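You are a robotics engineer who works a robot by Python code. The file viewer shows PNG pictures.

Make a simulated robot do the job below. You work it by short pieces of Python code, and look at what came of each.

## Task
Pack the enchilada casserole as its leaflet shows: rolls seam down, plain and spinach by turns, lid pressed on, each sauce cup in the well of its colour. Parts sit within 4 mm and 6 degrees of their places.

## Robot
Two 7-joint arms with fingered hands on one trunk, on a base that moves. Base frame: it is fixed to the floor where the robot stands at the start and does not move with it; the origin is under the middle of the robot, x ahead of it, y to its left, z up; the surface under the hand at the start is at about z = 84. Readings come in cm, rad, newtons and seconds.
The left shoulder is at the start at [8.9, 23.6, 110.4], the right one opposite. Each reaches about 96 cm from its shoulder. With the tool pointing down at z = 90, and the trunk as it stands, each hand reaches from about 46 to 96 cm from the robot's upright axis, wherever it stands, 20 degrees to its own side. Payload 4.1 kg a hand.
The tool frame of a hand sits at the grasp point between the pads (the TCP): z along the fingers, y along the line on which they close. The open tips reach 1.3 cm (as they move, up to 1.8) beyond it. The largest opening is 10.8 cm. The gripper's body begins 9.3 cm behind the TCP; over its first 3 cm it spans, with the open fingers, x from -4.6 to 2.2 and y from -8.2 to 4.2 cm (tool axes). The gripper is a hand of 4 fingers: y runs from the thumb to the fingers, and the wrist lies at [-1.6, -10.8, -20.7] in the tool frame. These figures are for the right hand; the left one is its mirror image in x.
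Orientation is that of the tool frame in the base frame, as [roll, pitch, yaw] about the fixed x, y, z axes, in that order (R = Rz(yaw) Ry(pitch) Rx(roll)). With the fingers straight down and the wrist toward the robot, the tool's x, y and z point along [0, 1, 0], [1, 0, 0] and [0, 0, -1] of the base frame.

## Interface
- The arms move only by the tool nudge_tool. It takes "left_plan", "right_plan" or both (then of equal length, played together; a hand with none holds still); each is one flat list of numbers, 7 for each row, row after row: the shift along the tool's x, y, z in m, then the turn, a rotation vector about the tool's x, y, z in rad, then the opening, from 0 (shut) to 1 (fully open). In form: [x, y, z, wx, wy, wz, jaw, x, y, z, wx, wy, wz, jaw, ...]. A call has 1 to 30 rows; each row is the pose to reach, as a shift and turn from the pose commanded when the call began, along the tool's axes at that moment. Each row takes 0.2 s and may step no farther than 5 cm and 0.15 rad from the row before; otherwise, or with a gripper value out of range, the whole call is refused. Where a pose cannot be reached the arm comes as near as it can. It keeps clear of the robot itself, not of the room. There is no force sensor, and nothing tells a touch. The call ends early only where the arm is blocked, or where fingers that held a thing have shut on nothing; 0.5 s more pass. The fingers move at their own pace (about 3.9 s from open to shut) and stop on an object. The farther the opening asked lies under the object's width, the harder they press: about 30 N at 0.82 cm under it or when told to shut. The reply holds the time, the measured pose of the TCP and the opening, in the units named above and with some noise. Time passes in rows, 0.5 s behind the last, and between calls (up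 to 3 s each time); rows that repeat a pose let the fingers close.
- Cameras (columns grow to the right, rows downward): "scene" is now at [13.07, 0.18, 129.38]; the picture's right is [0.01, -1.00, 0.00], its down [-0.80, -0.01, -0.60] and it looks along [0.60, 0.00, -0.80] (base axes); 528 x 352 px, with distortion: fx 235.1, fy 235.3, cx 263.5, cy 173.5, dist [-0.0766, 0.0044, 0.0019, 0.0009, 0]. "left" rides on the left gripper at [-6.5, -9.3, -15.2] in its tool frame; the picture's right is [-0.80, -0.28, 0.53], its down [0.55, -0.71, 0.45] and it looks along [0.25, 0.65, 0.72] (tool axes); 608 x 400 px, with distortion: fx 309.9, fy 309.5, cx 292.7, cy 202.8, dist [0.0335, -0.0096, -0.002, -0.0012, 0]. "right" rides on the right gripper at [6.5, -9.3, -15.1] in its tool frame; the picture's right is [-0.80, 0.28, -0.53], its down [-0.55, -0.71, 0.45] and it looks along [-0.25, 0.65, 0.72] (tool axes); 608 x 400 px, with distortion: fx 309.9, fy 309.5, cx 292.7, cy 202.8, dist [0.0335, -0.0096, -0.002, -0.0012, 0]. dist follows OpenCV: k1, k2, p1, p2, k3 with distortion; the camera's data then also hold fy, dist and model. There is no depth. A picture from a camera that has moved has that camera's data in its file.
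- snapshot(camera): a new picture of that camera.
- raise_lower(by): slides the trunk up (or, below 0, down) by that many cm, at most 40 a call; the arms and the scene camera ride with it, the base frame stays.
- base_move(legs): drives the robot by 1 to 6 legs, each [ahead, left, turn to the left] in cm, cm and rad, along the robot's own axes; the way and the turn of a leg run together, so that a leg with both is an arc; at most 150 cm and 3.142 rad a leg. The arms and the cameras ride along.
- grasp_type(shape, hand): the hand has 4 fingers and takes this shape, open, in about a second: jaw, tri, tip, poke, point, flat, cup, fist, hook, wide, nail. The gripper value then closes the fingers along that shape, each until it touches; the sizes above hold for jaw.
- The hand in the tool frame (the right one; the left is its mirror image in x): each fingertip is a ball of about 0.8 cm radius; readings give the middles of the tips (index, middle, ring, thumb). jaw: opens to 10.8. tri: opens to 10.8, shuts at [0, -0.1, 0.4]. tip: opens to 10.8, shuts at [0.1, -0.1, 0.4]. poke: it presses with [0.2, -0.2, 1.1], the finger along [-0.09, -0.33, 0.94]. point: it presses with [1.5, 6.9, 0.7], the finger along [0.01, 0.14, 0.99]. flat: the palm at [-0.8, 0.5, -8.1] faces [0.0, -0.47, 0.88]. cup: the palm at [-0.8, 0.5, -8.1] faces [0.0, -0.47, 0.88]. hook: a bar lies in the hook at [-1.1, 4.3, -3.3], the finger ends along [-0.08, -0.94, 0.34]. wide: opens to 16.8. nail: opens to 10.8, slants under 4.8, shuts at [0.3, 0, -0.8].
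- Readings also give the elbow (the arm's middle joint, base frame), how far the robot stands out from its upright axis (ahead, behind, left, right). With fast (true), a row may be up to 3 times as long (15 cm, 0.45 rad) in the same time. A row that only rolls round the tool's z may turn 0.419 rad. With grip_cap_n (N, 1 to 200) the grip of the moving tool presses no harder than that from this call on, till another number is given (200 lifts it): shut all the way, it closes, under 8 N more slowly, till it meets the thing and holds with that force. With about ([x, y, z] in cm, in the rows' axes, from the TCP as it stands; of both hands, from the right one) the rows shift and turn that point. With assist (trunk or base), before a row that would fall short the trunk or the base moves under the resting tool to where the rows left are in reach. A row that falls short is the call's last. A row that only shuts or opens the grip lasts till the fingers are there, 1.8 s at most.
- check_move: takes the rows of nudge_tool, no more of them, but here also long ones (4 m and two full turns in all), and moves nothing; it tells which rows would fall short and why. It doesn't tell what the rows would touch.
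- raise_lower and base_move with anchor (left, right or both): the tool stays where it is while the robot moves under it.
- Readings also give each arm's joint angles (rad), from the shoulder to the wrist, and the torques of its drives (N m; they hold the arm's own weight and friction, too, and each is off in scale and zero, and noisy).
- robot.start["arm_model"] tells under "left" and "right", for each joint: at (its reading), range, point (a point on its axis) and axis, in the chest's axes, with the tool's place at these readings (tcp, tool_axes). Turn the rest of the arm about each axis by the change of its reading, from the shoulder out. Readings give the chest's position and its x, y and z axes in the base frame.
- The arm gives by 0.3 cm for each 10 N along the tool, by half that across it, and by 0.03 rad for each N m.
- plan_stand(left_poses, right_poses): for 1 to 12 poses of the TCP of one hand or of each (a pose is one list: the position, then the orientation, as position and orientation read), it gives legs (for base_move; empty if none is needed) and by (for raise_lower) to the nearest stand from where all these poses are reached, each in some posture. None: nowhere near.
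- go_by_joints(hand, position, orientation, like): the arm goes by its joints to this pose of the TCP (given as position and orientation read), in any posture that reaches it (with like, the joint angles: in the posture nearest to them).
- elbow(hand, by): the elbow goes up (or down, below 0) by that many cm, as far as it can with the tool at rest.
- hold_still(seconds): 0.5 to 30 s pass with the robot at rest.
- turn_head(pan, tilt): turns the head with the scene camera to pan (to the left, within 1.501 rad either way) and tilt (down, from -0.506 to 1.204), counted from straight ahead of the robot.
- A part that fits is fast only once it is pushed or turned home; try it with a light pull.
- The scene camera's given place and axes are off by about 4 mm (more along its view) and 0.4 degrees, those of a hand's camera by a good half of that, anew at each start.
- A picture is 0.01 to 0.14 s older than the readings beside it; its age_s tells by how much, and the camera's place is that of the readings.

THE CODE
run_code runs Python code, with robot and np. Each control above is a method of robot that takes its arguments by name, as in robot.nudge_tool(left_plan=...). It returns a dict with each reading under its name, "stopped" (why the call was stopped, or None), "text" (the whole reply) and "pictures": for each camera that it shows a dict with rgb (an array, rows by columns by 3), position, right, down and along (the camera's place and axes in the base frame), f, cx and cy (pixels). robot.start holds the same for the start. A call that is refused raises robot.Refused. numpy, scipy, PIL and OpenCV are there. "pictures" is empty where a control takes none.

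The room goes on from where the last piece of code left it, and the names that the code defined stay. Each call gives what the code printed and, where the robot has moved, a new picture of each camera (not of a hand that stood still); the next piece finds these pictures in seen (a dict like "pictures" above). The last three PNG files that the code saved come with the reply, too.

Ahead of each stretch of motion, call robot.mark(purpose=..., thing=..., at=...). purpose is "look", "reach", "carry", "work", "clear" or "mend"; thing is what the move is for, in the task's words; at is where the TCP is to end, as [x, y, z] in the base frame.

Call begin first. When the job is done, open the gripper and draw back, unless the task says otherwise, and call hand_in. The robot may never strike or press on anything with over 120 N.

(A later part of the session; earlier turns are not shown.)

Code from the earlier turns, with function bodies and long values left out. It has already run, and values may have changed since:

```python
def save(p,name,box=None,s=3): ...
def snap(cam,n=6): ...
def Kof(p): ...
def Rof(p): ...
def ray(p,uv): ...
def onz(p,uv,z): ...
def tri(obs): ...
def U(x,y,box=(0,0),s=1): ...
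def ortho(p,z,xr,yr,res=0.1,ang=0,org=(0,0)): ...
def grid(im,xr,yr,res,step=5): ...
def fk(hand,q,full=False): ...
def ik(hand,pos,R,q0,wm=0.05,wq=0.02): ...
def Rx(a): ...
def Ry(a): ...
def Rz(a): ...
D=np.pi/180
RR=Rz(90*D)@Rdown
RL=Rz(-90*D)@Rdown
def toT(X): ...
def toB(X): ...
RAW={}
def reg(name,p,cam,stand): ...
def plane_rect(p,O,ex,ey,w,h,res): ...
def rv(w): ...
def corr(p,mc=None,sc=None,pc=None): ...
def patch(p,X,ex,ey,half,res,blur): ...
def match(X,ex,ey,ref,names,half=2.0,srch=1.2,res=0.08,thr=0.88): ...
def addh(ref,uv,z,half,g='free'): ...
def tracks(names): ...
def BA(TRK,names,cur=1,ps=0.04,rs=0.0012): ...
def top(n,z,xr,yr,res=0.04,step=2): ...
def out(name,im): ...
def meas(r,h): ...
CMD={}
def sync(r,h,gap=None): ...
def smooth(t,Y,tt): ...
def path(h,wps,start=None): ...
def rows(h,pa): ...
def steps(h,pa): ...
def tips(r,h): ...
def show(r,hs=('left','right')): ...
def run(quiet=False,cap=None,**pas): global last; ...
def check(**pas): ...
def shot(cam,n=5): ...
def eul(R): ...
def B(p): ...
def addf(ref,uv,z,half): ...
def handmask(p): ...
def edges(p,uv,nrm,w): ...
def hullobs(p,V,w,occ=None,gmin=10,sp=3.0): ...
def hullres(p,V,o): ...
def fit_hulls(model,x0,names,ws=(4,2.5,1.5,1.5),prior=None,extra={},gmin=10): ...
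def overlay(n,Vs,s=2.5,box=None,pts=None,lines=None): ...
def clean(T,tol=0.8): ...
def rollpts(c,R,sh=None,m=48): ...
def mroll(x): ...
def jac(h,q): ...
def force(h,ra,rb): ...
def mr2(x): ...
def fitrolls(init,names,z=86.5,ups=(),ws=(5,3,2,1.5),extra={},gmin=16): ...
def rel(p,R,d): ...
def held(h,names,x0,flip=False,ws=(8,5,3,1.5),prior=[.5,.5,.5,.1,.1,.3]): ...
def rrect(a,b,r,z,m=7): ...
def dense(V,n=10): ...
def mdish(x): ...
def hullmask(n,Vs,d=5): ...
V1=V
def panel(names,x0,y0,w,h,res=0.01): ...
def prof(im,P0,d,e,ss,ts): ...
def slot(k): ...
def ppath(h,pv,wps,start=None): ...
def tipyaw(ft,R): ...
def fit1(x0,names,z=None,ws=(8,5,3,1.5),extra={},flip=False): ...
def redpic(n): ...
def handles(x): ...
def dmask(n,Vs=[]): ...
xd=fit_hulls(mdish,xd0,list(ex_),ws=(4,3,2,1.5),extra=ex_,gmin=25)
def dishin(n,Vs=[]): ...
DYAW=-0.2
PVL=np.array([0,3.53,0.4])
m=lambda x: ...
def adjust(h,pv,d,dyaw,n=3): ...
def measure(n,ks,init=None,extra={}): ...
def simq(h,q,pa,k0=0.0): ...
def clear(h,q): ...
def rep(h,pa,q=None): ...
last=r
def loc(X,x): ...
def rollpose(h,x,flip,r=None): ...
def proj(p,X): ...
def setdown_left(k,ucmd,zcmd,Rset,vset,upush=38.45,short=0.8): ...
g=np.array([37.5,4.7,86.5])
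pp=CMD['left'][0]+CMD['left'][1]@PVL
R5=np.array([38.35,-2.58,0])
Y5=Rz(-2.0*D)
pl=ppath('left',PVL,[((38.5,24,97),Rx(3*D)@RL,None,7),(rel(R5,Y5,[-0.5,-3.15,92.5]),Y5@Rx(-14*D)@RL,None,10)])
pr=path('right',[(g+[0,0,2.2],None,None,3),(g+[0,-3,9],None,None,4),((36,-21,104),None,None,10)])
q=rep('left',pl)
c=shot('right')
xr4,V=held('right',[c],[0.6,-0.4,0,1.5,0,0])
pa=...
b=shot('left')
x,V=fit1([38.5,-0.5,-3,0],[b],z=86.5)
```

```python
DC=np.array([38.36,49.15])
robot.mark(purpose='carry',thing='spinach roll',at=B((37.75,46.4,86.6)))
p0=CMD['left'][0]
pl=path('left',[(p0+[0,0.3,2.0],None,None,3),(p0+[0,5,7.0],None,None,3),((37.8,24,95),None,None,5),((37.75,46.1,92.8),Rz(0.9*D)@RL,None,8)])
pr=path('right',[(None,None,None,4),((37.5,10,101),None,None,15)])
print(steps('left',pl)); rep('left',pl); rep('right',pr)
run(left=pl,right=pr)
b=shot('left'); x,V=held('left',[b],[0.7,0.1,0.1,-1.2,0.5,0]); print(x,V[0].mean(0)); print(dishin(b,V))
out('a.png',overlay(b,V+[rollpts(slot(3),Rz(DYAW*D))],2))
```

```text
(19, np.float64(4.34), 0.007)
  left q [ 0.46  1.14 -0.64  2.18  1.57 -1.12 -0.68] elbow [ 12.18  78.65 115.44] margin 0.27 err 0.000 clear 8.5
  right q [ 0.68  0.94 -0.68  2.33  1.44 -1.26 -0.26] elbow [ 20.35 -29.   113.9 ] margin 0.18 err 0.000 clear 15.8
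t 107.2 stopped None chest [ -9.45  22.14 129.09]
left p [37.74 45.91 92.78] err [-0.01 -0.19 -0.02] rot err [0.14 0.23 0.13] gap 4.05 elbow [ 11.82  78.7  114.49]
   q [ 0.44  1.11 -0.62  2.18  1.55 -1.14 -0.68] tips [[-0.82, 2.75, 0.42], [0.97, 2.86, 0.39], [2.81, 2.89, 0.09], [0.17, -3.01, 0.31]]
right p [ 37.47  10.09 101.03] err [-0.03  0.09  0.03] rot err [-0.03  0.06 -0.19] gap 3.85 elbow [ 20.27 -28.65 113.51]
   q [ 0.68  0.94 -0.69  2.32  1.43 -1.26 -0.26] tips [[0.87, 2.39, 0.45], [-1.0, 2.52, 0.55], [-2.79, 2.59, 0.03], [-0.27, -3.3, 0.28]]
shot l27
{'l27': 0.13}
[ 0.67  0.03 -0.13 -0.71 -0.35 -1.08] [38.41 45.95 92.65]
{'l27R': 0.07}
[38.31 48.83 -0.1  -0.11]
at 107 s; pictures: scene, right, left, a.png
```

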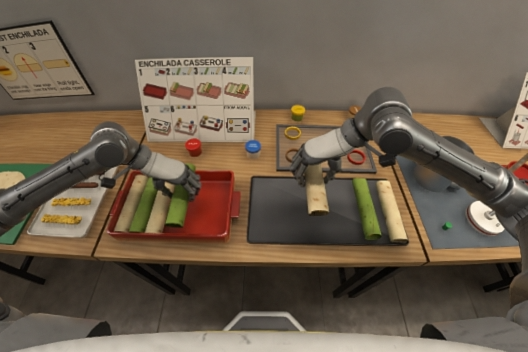

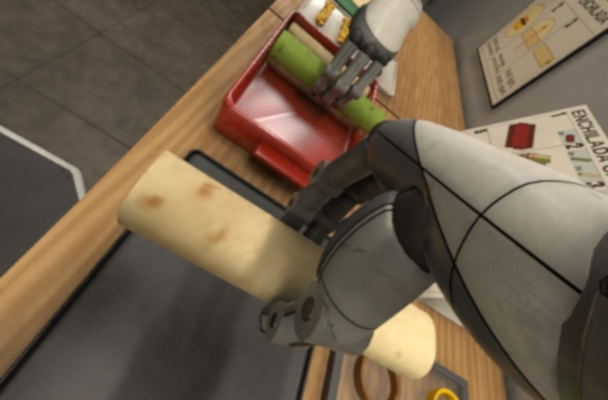

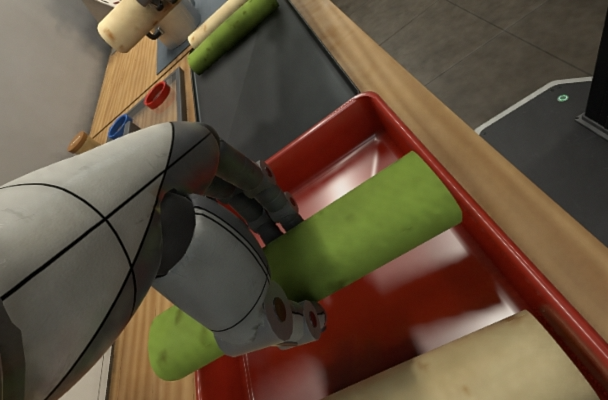

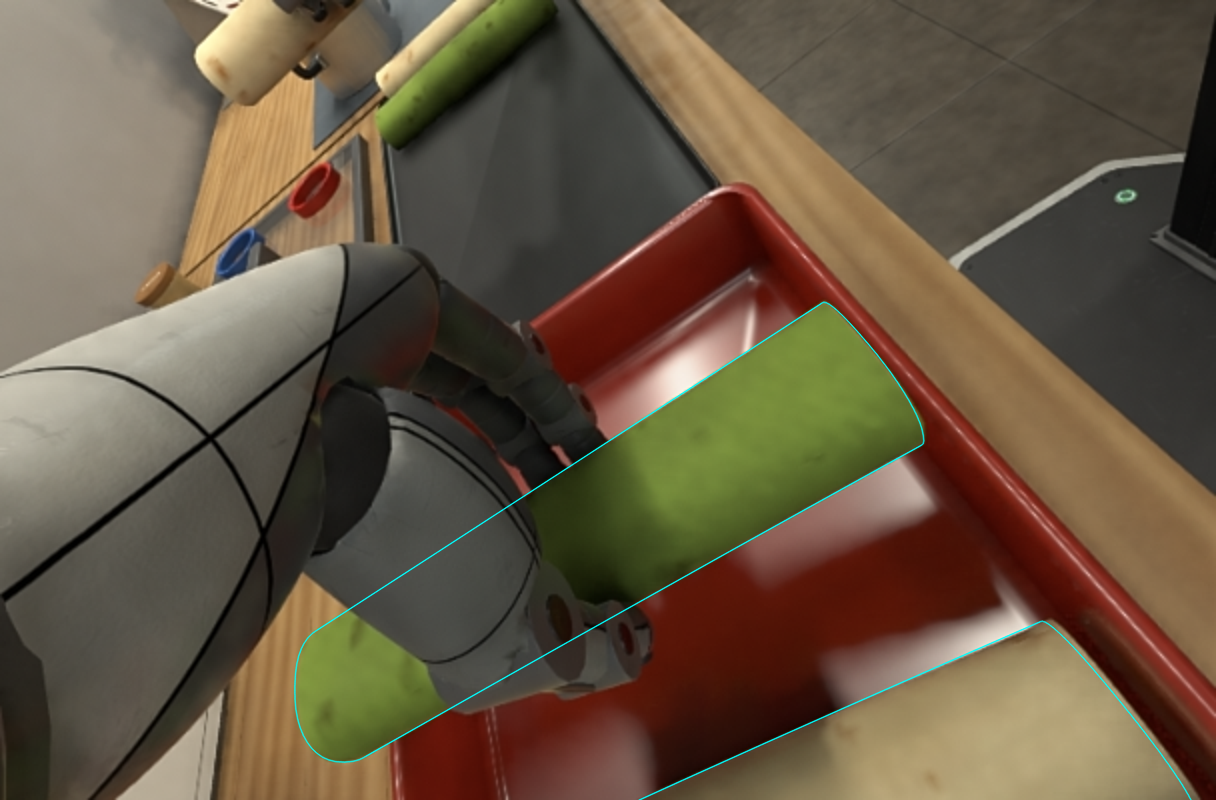

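```python
HV={'l7':V1,'l27':V}
x=setdown_left(4,37.75,86.65,Rz(0.6*D)@RL,46.4)
ns=['l0','l1','l2','l7','l9','l10','l14','l15','l16','l22','l24','l27']
ex_={redpic(n):dmask(n,HV.get(n,[])) for n in ns}
xd2=fit_hulls(mdish,xd+[0,0,0,-.05,0,0,.2,0],list(ex_),ws=(3,2,2),extra=ex_,gmin=25); print(xd2)
```

```text
t 110.1 stopped None chest [ -9.48  22.15 129.09]
left p [37.72 46.27 86.47] err [-0.03 -0.13 -0.18] rot err [-0.15  0.17 -0.08] gap 5.39 elbow [ 11.35  77.56 111.63]
   q [ 0.39  1.05 -0.69  2.08  1.48 -1.09 -0.78] tips [[-0.85, 3.54, 0.34], [0.98, 3.39, 0.45], [2.76, 3.61, 0.19], [0.32, -3.55, 0.35]]
t 112.6 stopped None chest [ -9.46  22.12 129.09]
left p [38.22 48.21 88.69] err [-0.18 -0.15 -0.07] rot err [-0.35  0.11  0.26] gap 5.41 elbow [ 18.15  74.31 112.97]
   q [ 0.62  0.98 -0.93  2.17  1.11 -1.48 -0.38] tips [[-0.81, 3.58, 0.4], [0.98, 3.39, 0.45], [2.76, 3.61, 0.19], [0.32, -3.55, 0.35]]
shot l28
{'l28R': 0.08}
{'l28': 0.28}
dish [38.39 49.09 -0.14 -0.08]
slot 3 abs [38.33 53.88 -0.56] off [-0.08  0.09] yaw -0.4
slot 4 abs [38.39 48.27  2.17] off [ 0.   -0.82] yaw 2.3
{'l0R': 0.2, 'l1R': 0.12, 'l2R': 0.27, 'l7R': 0.51, 'l9R': 1.1, 'l10R': 0.46, 'l14R': 0.59, 'l15R': 0.53, 'l16R': 0.58, 'l22R': 0.27, 'l24R': 0.31, 'l27R': 0.2}
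[38.37 49.06 -0.21 11.35 17.42  1.61 89.36  0.33]
at 113 s; pictures: scene, left, a.png
```

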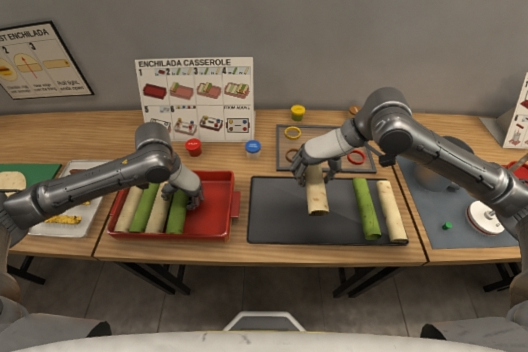

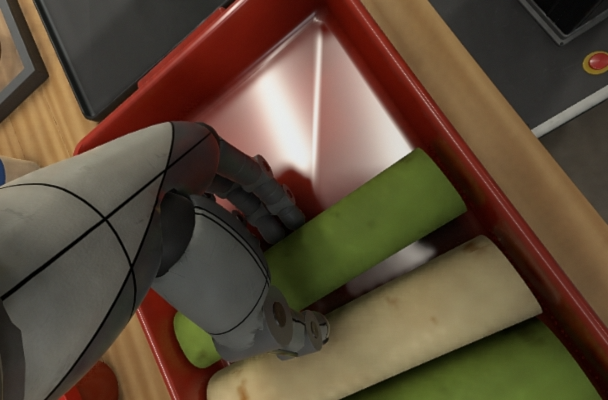

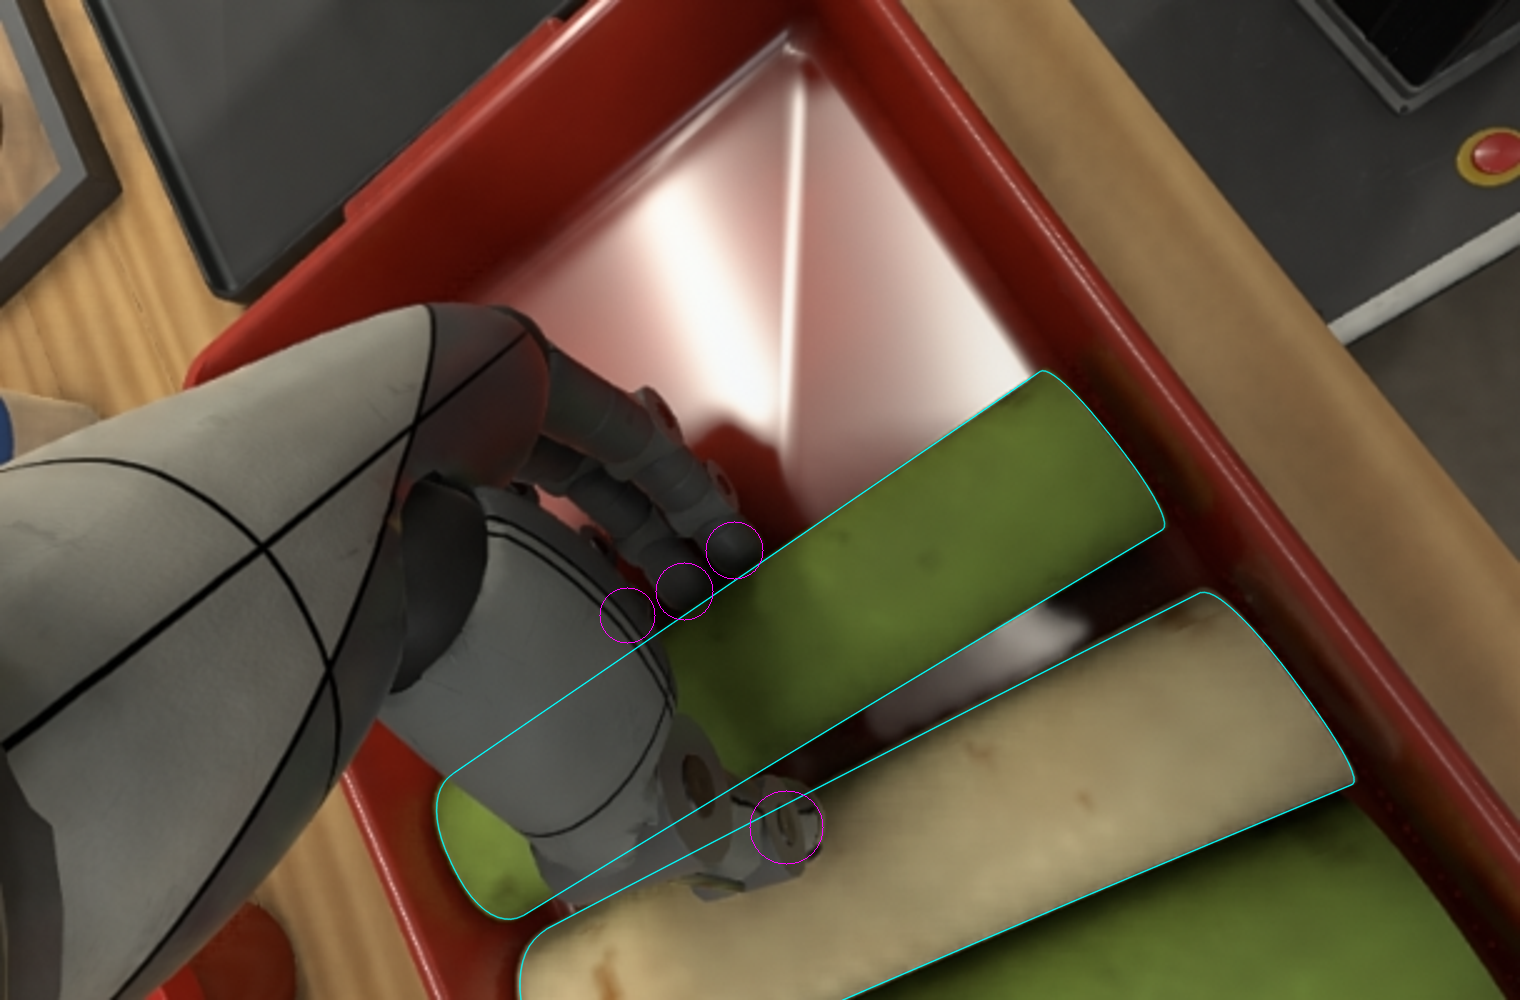

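```python
adjust('left',PVL,[0,0.87,0],-2.6)
b=shot('left'); x,V=measure(b,[3,4])
out('a.png',overlay(b,V,2.5,pts=tips(last,'left')))
# finger and thumb outlines from the side view at the hand-over
def intool(n,h,uv,xpl):
    p,R=meas(RAW[n]['state'],h); P=corr(n); o=R.T@(P['position']-p); d=R.T@ray(P,uv)[0]; return o+d*(xpl-o[0])/d[0]
for nm,uv,xp in [('index DIP',(375,335),-1.7),('index PIP',(272,335),-1.9),('index MCP',(130,385),-1.6),('middle DIP',(395,268),0.2),('middle PIP',(280,260),0.1),('thumb IP',(410,603),-0.3),('thumb MCP',(292,610),-0.2)]:
    print(nm,intool('sc14','left',U(*uv,(150,50),7),xp))
for nm,uv,uv2 in [('index DIP',(375,335),(719,470)),('index PIP',(272,335),(658,407)),('thumb IP',(410,603),(791,848)),('thumb MCP',(292,610),(697,793))]:
    p,R=meas(RAW['sc14']['state'],'left'); X_,e=tri([(corr('sc14'),U(*uv,(150,50),7)),(corr('l18'),U(*uv2,s=2.5))]); print(nm,R.T@(X_-p),e)
```

```text
t 113.7 stopped None chest [ -9.45  22.11 129.09]
left p [38.44 48.98 88.7 ] err [-0.09 -0.25 -0.06] rot err [-0.11  0.23 -0.  ] gap 5.49 elbow [ 17.97  74.69 113.4 ]
   q [ 0.63  1.   -0.93  2.17  1.13 -1.48 -0.44] tips [[-0.92, 3.61, 0.44], [0.98, 3.39, 0.45], [2.76, 3.61, 0.19], [0.32, -3.55, 0.35]]
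shot l29
{'l29R': 0.08}
{'l29': 0.24}
dish [38.29 49.21 -0.21 -0.04]
slot 3 abs [38.23 53.88 -0.8 ] off [-0.07 -0.03] yaw -0.6
slot 4 abs [38.35 49.3   0.43] off [0.06 0.09] yaw 0.6
index DIP [-1.7   4.58 -1.22]
index PIP [-1.9   4.72 -4.03]
index MCP [-1.6   3.15 -8.55]
middle DIP [ 0.2   5.7  -0.85]
middle PIP [ 0.1   6.03 -4.04]
thumb IP [-0.3  -5.21 -1.99]
thumb MCP [-0.2  -5.51 -5.93]
index DIP [-1.85  4.7  -1.23] [array([-0.3, -0.3]), array([0.7, 0.8])]
index PIP [-1.99  4.79 -4.05] [array([-0.3, -0.2]), array([0.6, 0.8])]
thumb IP [-0.66 -4.9  -1.91] [array([-0.1, -0.3]), array([1.2, 1. ])]
thumb MCP [-1.17 -4.81 -5.58] [array([-0.1, -0.2]), array([1. , 0.9])]
at 114 s; pictures: scene, left, a.png
```

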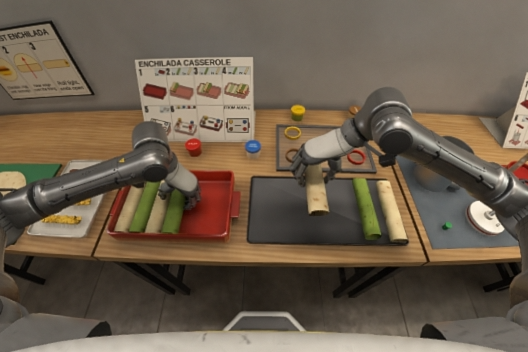

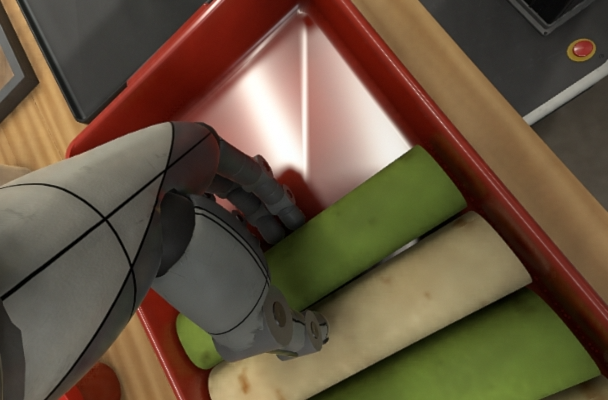

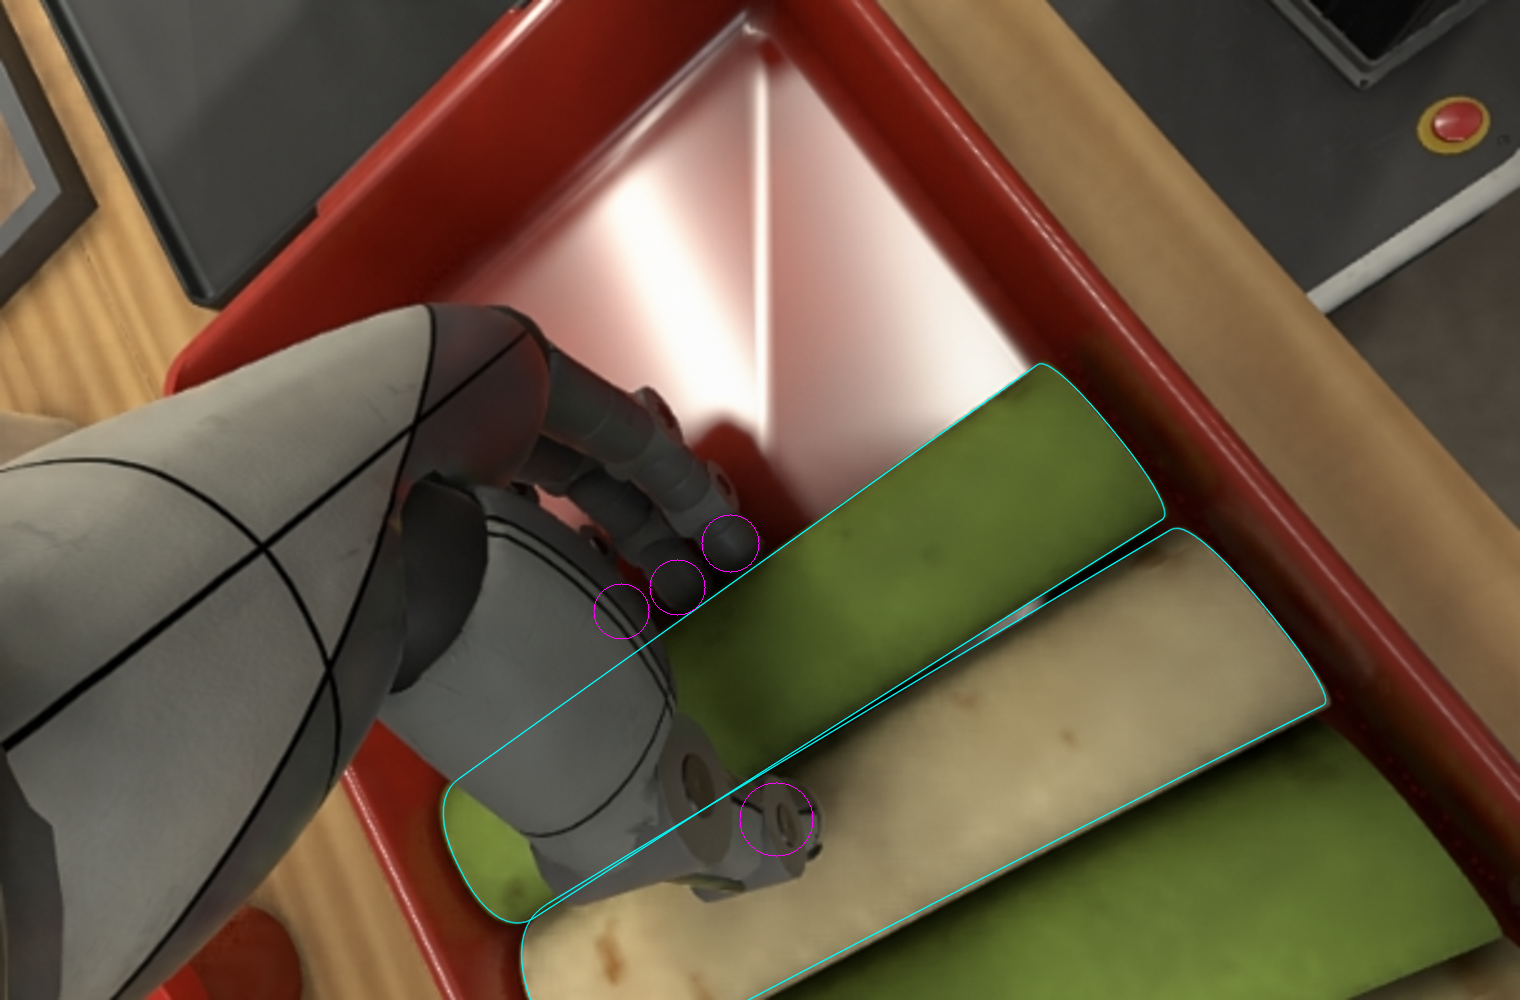

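```python
robot.mark(purpose='carry',thing='plain roll',at=B((37.75,38.35,86.7)))
pp=CMD['left'][0]+CMD['left'][1]@PVL
pl=ppath('left',PVL,[(pp+[0,-1.0,0.8],None,None,2),((39,47,94),Rx(26*D)@RL,None,3),((39,57,101),Rx(8*D)@RL,None,8)])
pr=path('right',[(None,None,None,2),((37.75,38.5,92.8),Rz(-1.3*D)@RR,None,11)])
print(steps('left',pl),steps('right',pr)); rep('left',pl); rep('right',pr)
print(np.array([p for p,R,g in pr])[5:])
run(left=pl,right=pr)
c=shot('right'); x,V=held('right',[c],xr4); print(x,V[0].mean(0)); xr4=x
b=shot('left'); x2,V2=held('right',[b],xr4); print(x2,V2[0].mean(0)); print(dishin(b,V))
RV=[rollpts(slot(j),Rz(DYAW*D)) for j in (1,2,3,4)]
out('a.png',overlay(b,V+RV+mdish(xd),2.5,pts=tips(last,'right'))); out('b.png',overlay(c,V+RV+mdish(xd),2.5))
```

```text
(13, np.float64(2.73), 0.05) (13, np.float64(3.85), 0.0)
  left q [ 0.51  1.44 -0.5   2.07  1.89 -1.28 -0.92] elbow [  8.99  82.53 126.4 ] margin 0.27 err 0.000 clear 17.4
  right q [ 0.87  0.25 -1.08  1.88  0.94 -1.22 -0.  ] elbow [ 28.73  -4.3  106.25] margin 0.19 err 0.000 clear 11.5
[[37.57 17.9  98.73]
 [37.6  21.42 97.71]
 [37.63 25.12 96.65]
 [37.66 28.77 95.6 ]
 [37.69 32.16 94.62]
 [37.72 35.06 93.79]
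 [37.74 37.24 93.16]
 [37.75 38.5  92.8 ]]
t 116.8 stopped None chest [ -9.51  22.31 129.12]
left p [ 39.    60.4  101.72] err [ 0.   -0.04 -0.17] rot err [-0.12  0.06 -0.05] gap 5.48 elbow [  9.04  82.42 125.01]
   q [ 0.48  1.41 -0.46  2.07  1.86 -1.3  -0.91] tips [[-0.81, 3.48, 0.36], [0.98, 3.39, 0.45], [2.76, 3.61, 0.19], [0.3, -3.53, 0.35]]
right p [37.72 38.69 92.86] err [-0.03  0.19  0.06] rot err [-0.14  0.23 -0.45] gap 3.86 elbow [ 28.88  -4.5  106.44]
   q [ 0.87  0.26 -1.09  1.88  0.93 -1.22  0.  ] tips [[0.87, 2.39, 0.45], [-1.0, 2.52, 0.55], [-2.79, 2.59, 0.03], [-0.27, -3.3, 0.28]]
shot r17
{'r17': 0.15}
[ 0.74 -0.5  -0.11  1.49  0.07  1.79] [38.45 38.16 92.75]
shot l30
{'l30': 0.1}
[ 0.83  1.25  1.27  1.89 -1.52  0.44] [38.6  39.92 94.12]
{'l30R': 0.08}
[38.44 49.15 -0.15 -0.1 ]
at 117 s; pictures: scene, right, left, a.png, b.png
```

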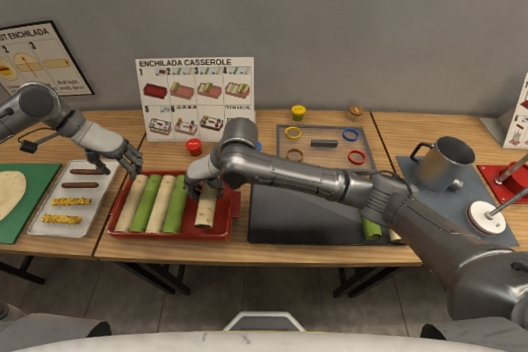

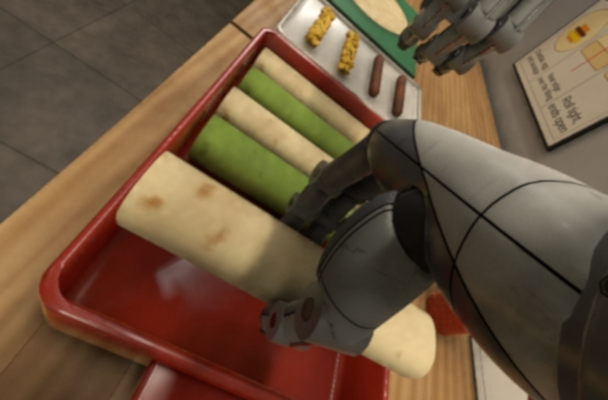

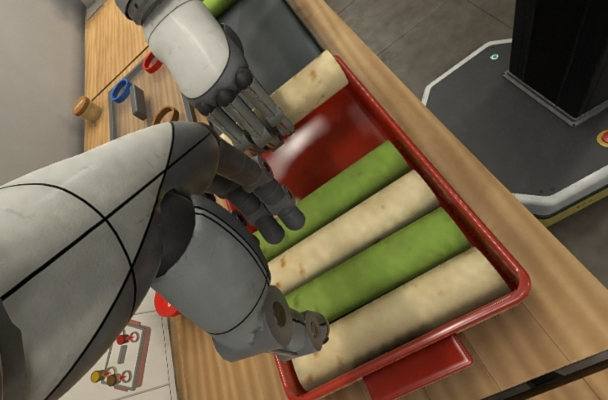

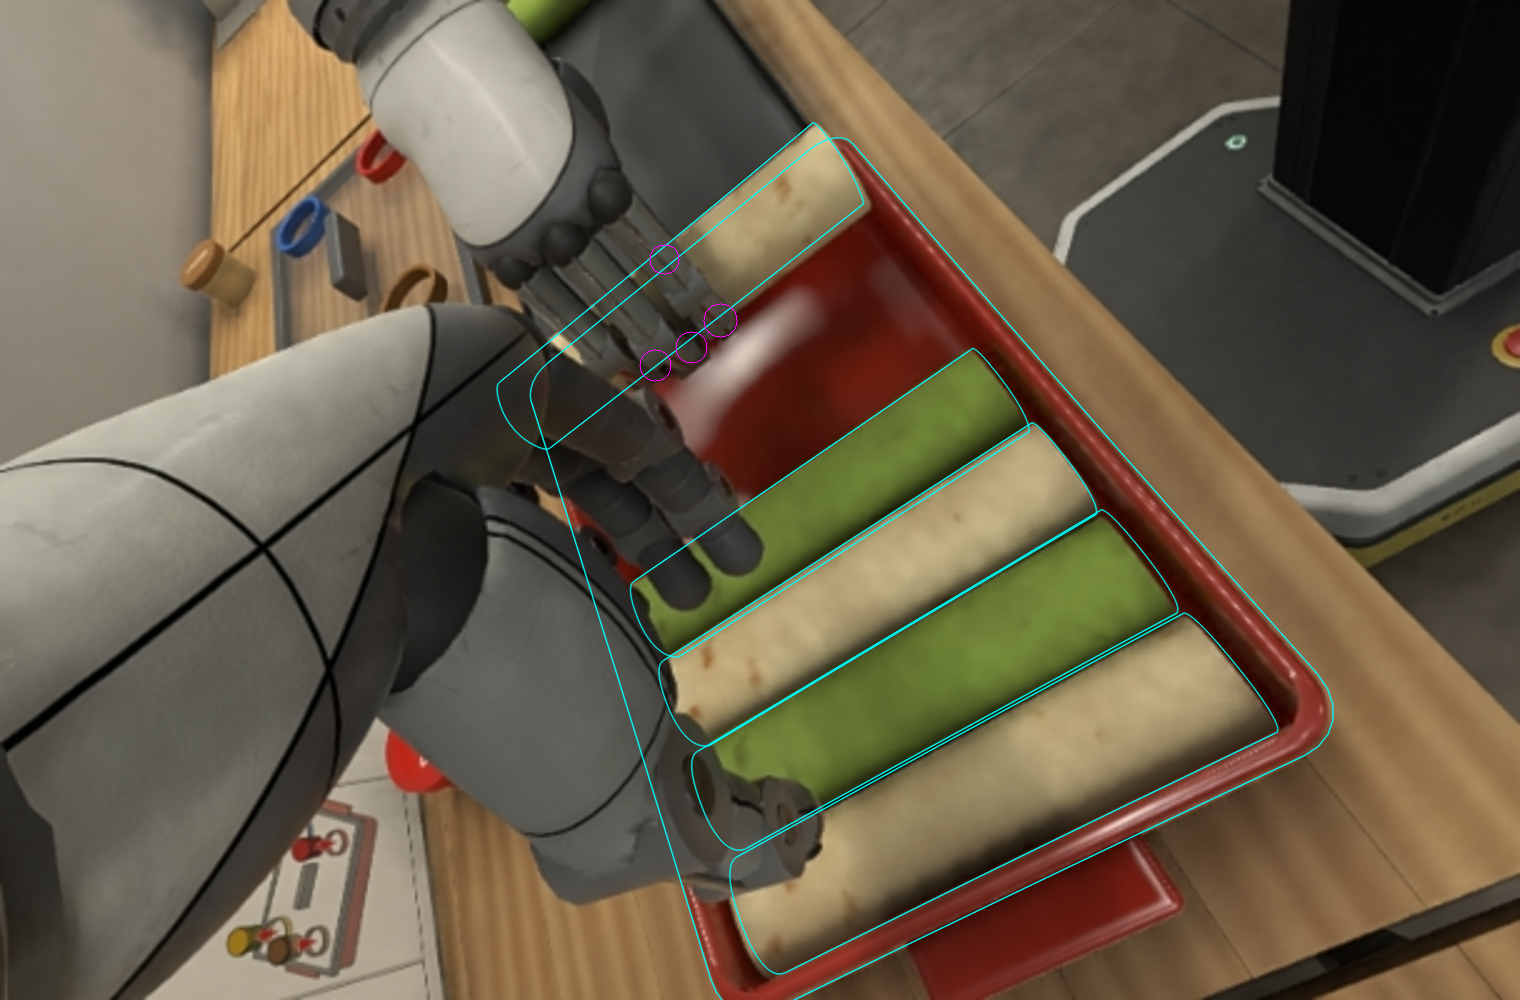

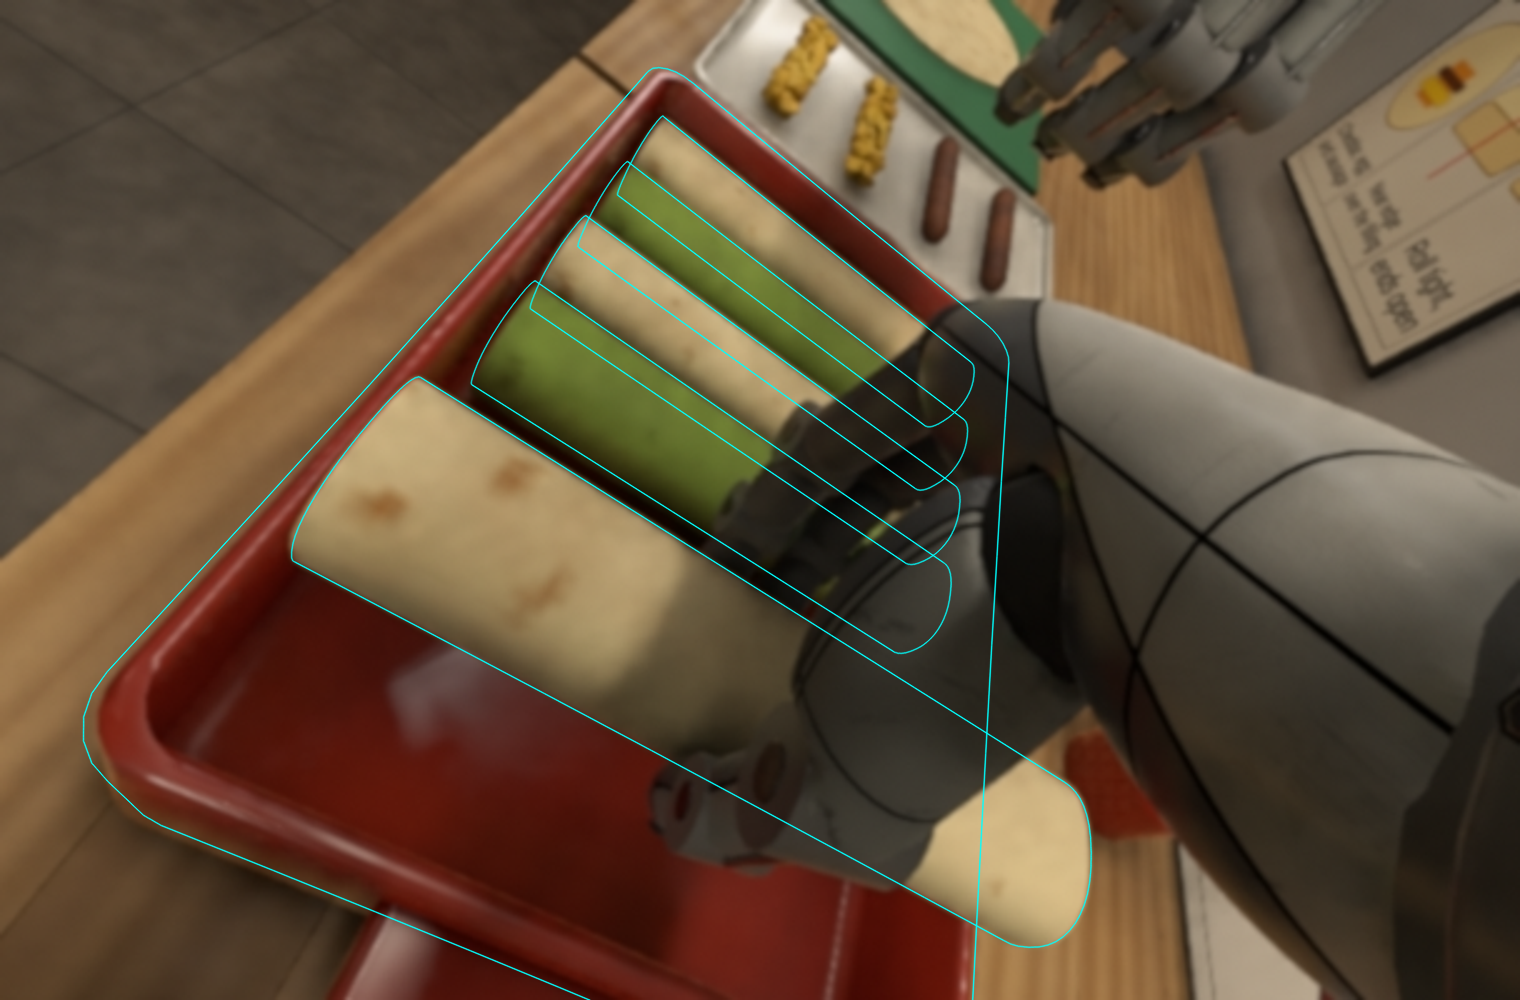

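```python
run(right=path('right',[((37.7,38.35,89.2),None,None,3),((37.7,38.25,86.65),None,None,4),(None,None,5.8,1)]))
PVR=np.array([0,3.68,0.4]); s=slot(7)
robot.mark(purpose='work',thing='plain roll',at=B((38.3,35.1,89)))
Rt=Rz(-0.6*D)@Rx(-35*D)@RR
pr=ppath('right',PVR,[((38.25,41.55,86.6),Rz(-0.8*D)@Rx(-25*D)@RR,None,4),((38.35,40.6,86.6),Rt,None,3),((38.35,s[1]+2.85+0.9,86.6),None,None,4)])
rep('right',pr); run(right=pr); print(tips(last,'right'))
c=shot('right'); x,V=measure(c,[4,7],[np.r_[slot(4)[:2],0],[38.35,s[1]+0.9,0]])
out('a.png',overlay(c,V+mdish(xd),2.5,pts=tips(last,'right')))
b=shot('left'); out('b.png',overlay(b,V,3,(150,0,550,300)))
```

```text
t 119.7 stopped None chest [ -9.46  22.24 129.  ]
right p [37.69 38.36 86.68] err [-0.01  0.11  0.03] rot err [-0.03  0.12 -0.45] gap 5.83 elbow [ 26.44  -4.34 103.2 ]
   q [ 0.79  0.24 -1.13  1.78  0.88 -1.13 -0.08] tips [[0.93, 3.66, 0.46], [-1.05, 3.76, 0.46], [-2.82, 3.7, -0.01], [-0.42, -3.99, 0.29]]
  right q [ 1.14  0.07 -1.3   1.55  1.09 -1.57  0.08] elbow [ 32.55   5.27 113.14] margin 0.42 err 0.000 clear 10.1
t 122.1 stopped None chest [ -9.43  22.28 129.  ]
right p [38.33 36.02 88.92] err [ 0.01  0.01 -0.12] rot err [ 0.08  0.4  -0.29] gap 5.84 elbow [ 31.97   5.6  110.87]
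   q [ 1.09  0.06 -1.25  1.55  1.04 -1.62  0.05] tips [[0.78, 3.62, 0.4], [-1.05, 3.76, 0.46], [-2.82, 3.7, -0.01], [-0.36, -3.73, 0.3]]
[[37.58 38.77 86.52]
 [39.41 38.83 86.38]
 [41.18 39.02 86.79]
 [38.65 32.79 90.81]]
shot r18
{'r18R': 0.15}
{'r18': 0.09}
dish [38.39 49.2  -0.13 -0.09]
slot 4 abs [38.39 49.16  0.26] off [ 0.   -0.03] yaw 0.4
slot 7 abs [38.25 35.66 -3.52] off [-0.1   0.56] yaw -3.4
shot l31
at 122 s; pictures: scene, right, a.png, b.png
```

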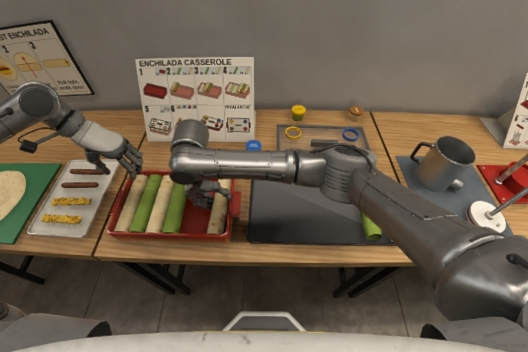

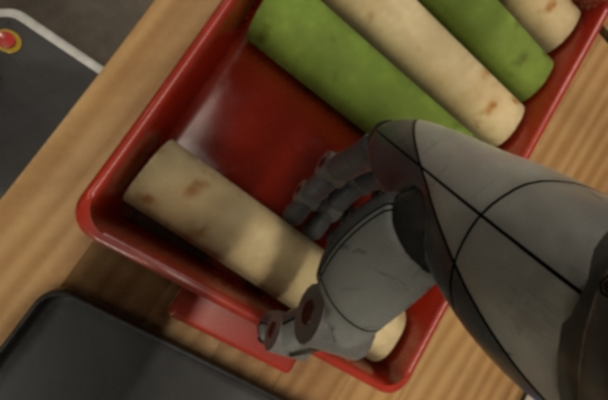

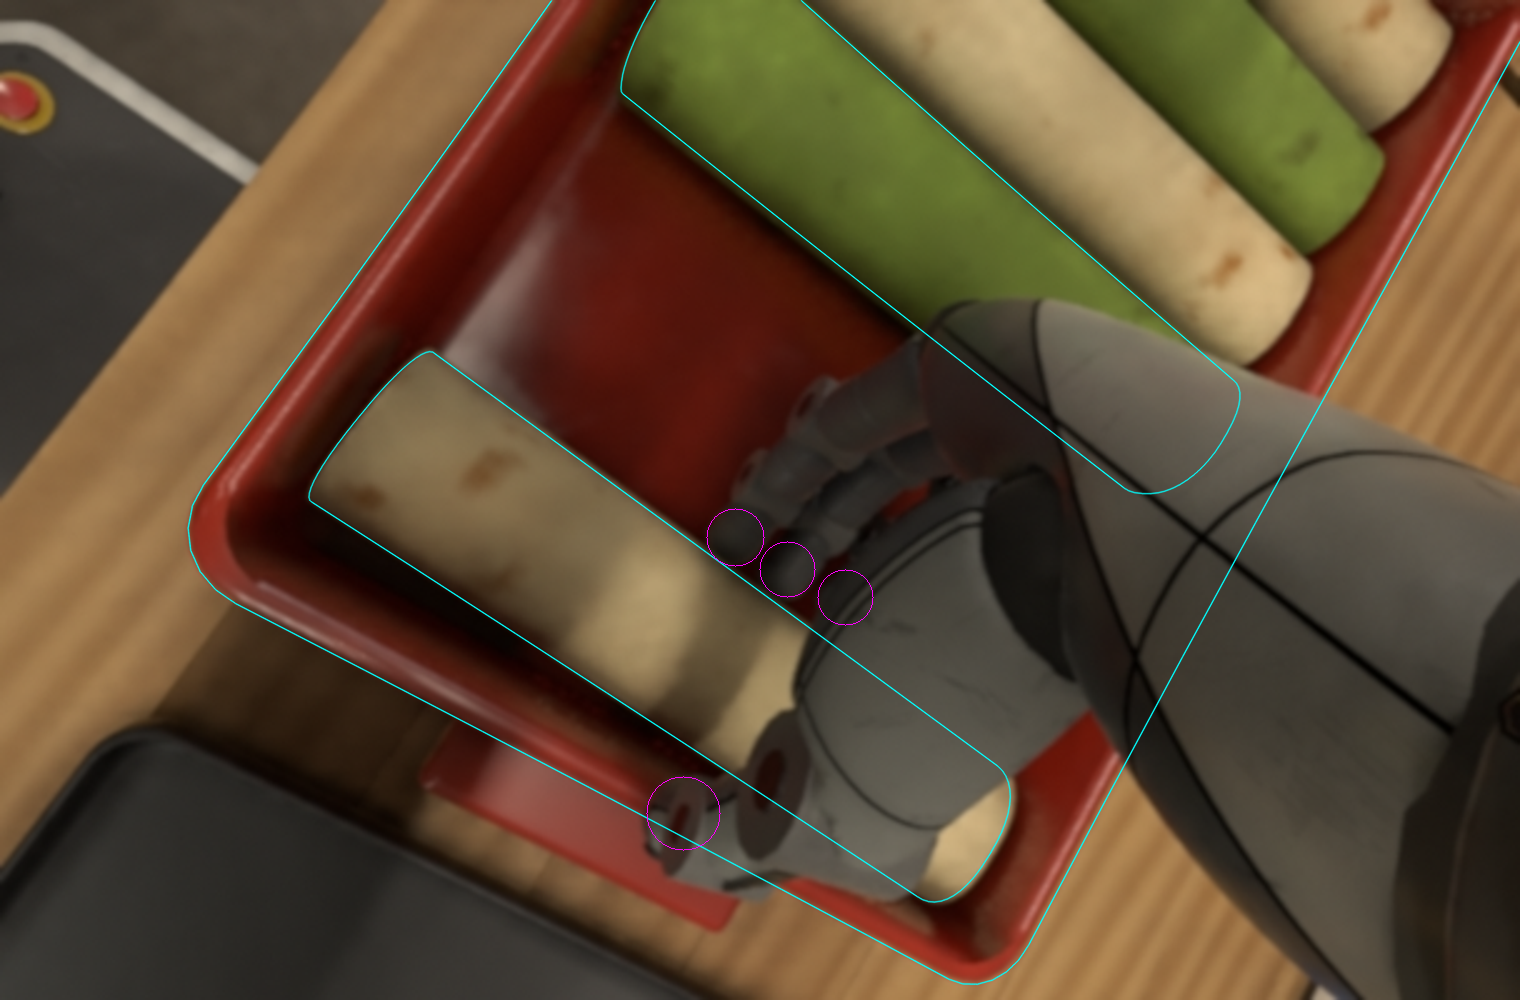

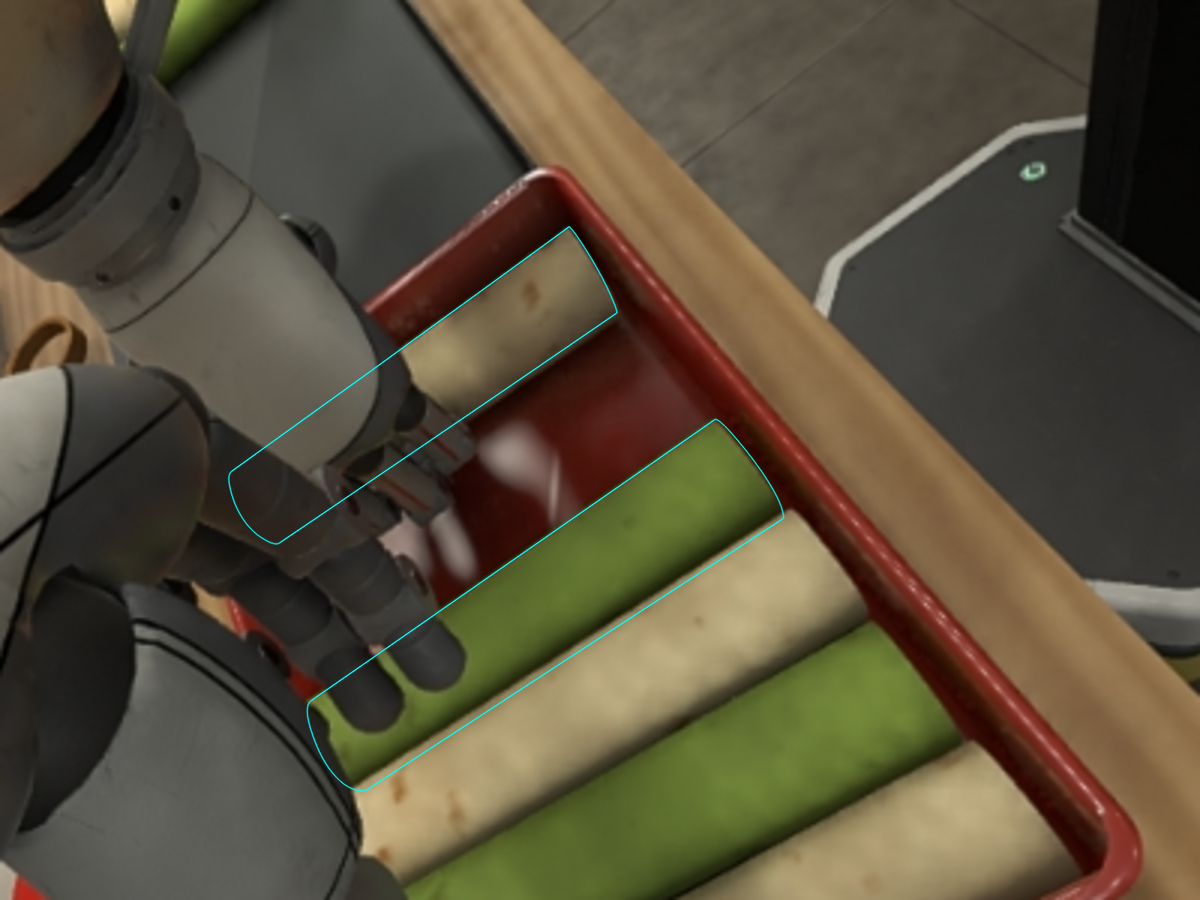

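```python
XA,e=tri([(corr('r18'),U(487,468,s=2.5)),(corr('l31'),U(531,293,(150,0),3))]); print(XA,e,loc(XA,x[1]))
print(loc(onz(corr('r18'),U(365,495,s=2.5),88.1),x[1]))
im=ortho(corr('r18'),86.65,(26,51),(30,44),0.025); im=(255*(im/255.)**0.55).astype(np.uint8)
im2=ortho(corr(redpic('r18')),86.65,(26,51),(30,44),0.025)
out('a.png',np.hstack([grid(i,(26,51),(30,44),0.025,1) for i in (im,im2)]))
```

```text
[31.25 36.82 88.33] [array([0.4, 0.3]), array([ 0.2, -0.1])] [-7.06  0.73  2.03]
[-8.79 -1.3   1.8 ]
at 122 s; pictures: a.png
```

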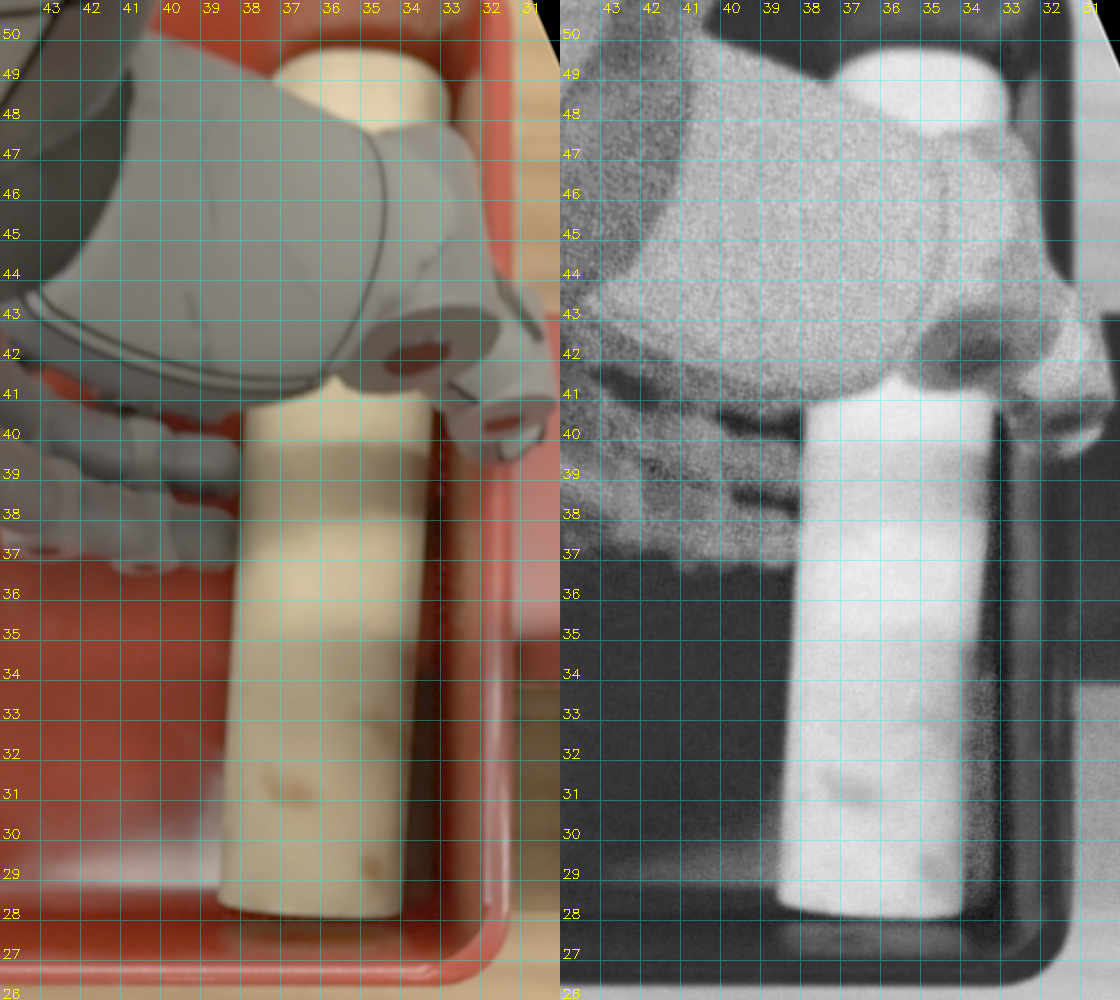

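```python
adjust('right',PVR,[0.05,-0.6,0],4.6)
c=shot('right'); x,V=measure(c,[4,7])
out('a.png',overlay(c,V+mdish(xd),2.5,pts=tips(last,'right')))
```

```text
t 123.1 stopped None chest [ -9.44  22.28 129.  ]
right p [38.66 35.46 89.25] err [0.07 0.04 0.21] rot err [ 0.01  0.06 -0.59] gap 5.84 elbow [ 31.71   4.81 111.6 ]
   q [ 1.09  0.07 -1.26  1.56  1.05 -1.61 -0.02] tips [[0.89, 3.74, 0.5], [-1.05, 3.76, 0.46], [-2.82, 3.7, -0.01], [-0.36, -3.73, 0.3]]
shot r19
{'r19R': 0.15}
{'r19': 0.14}
dish [38.33 49.16 -0.11 -0.18]
slot 4 abs [38.32 49.12  0.31] off [-0.02 -0.04] yaw 0.4
slot 7 abs [38.26 35.07 -1.6 ] off [-0.04  0.01] yaw -1.5
at 123 s; pictures: scene, right, a.png
```

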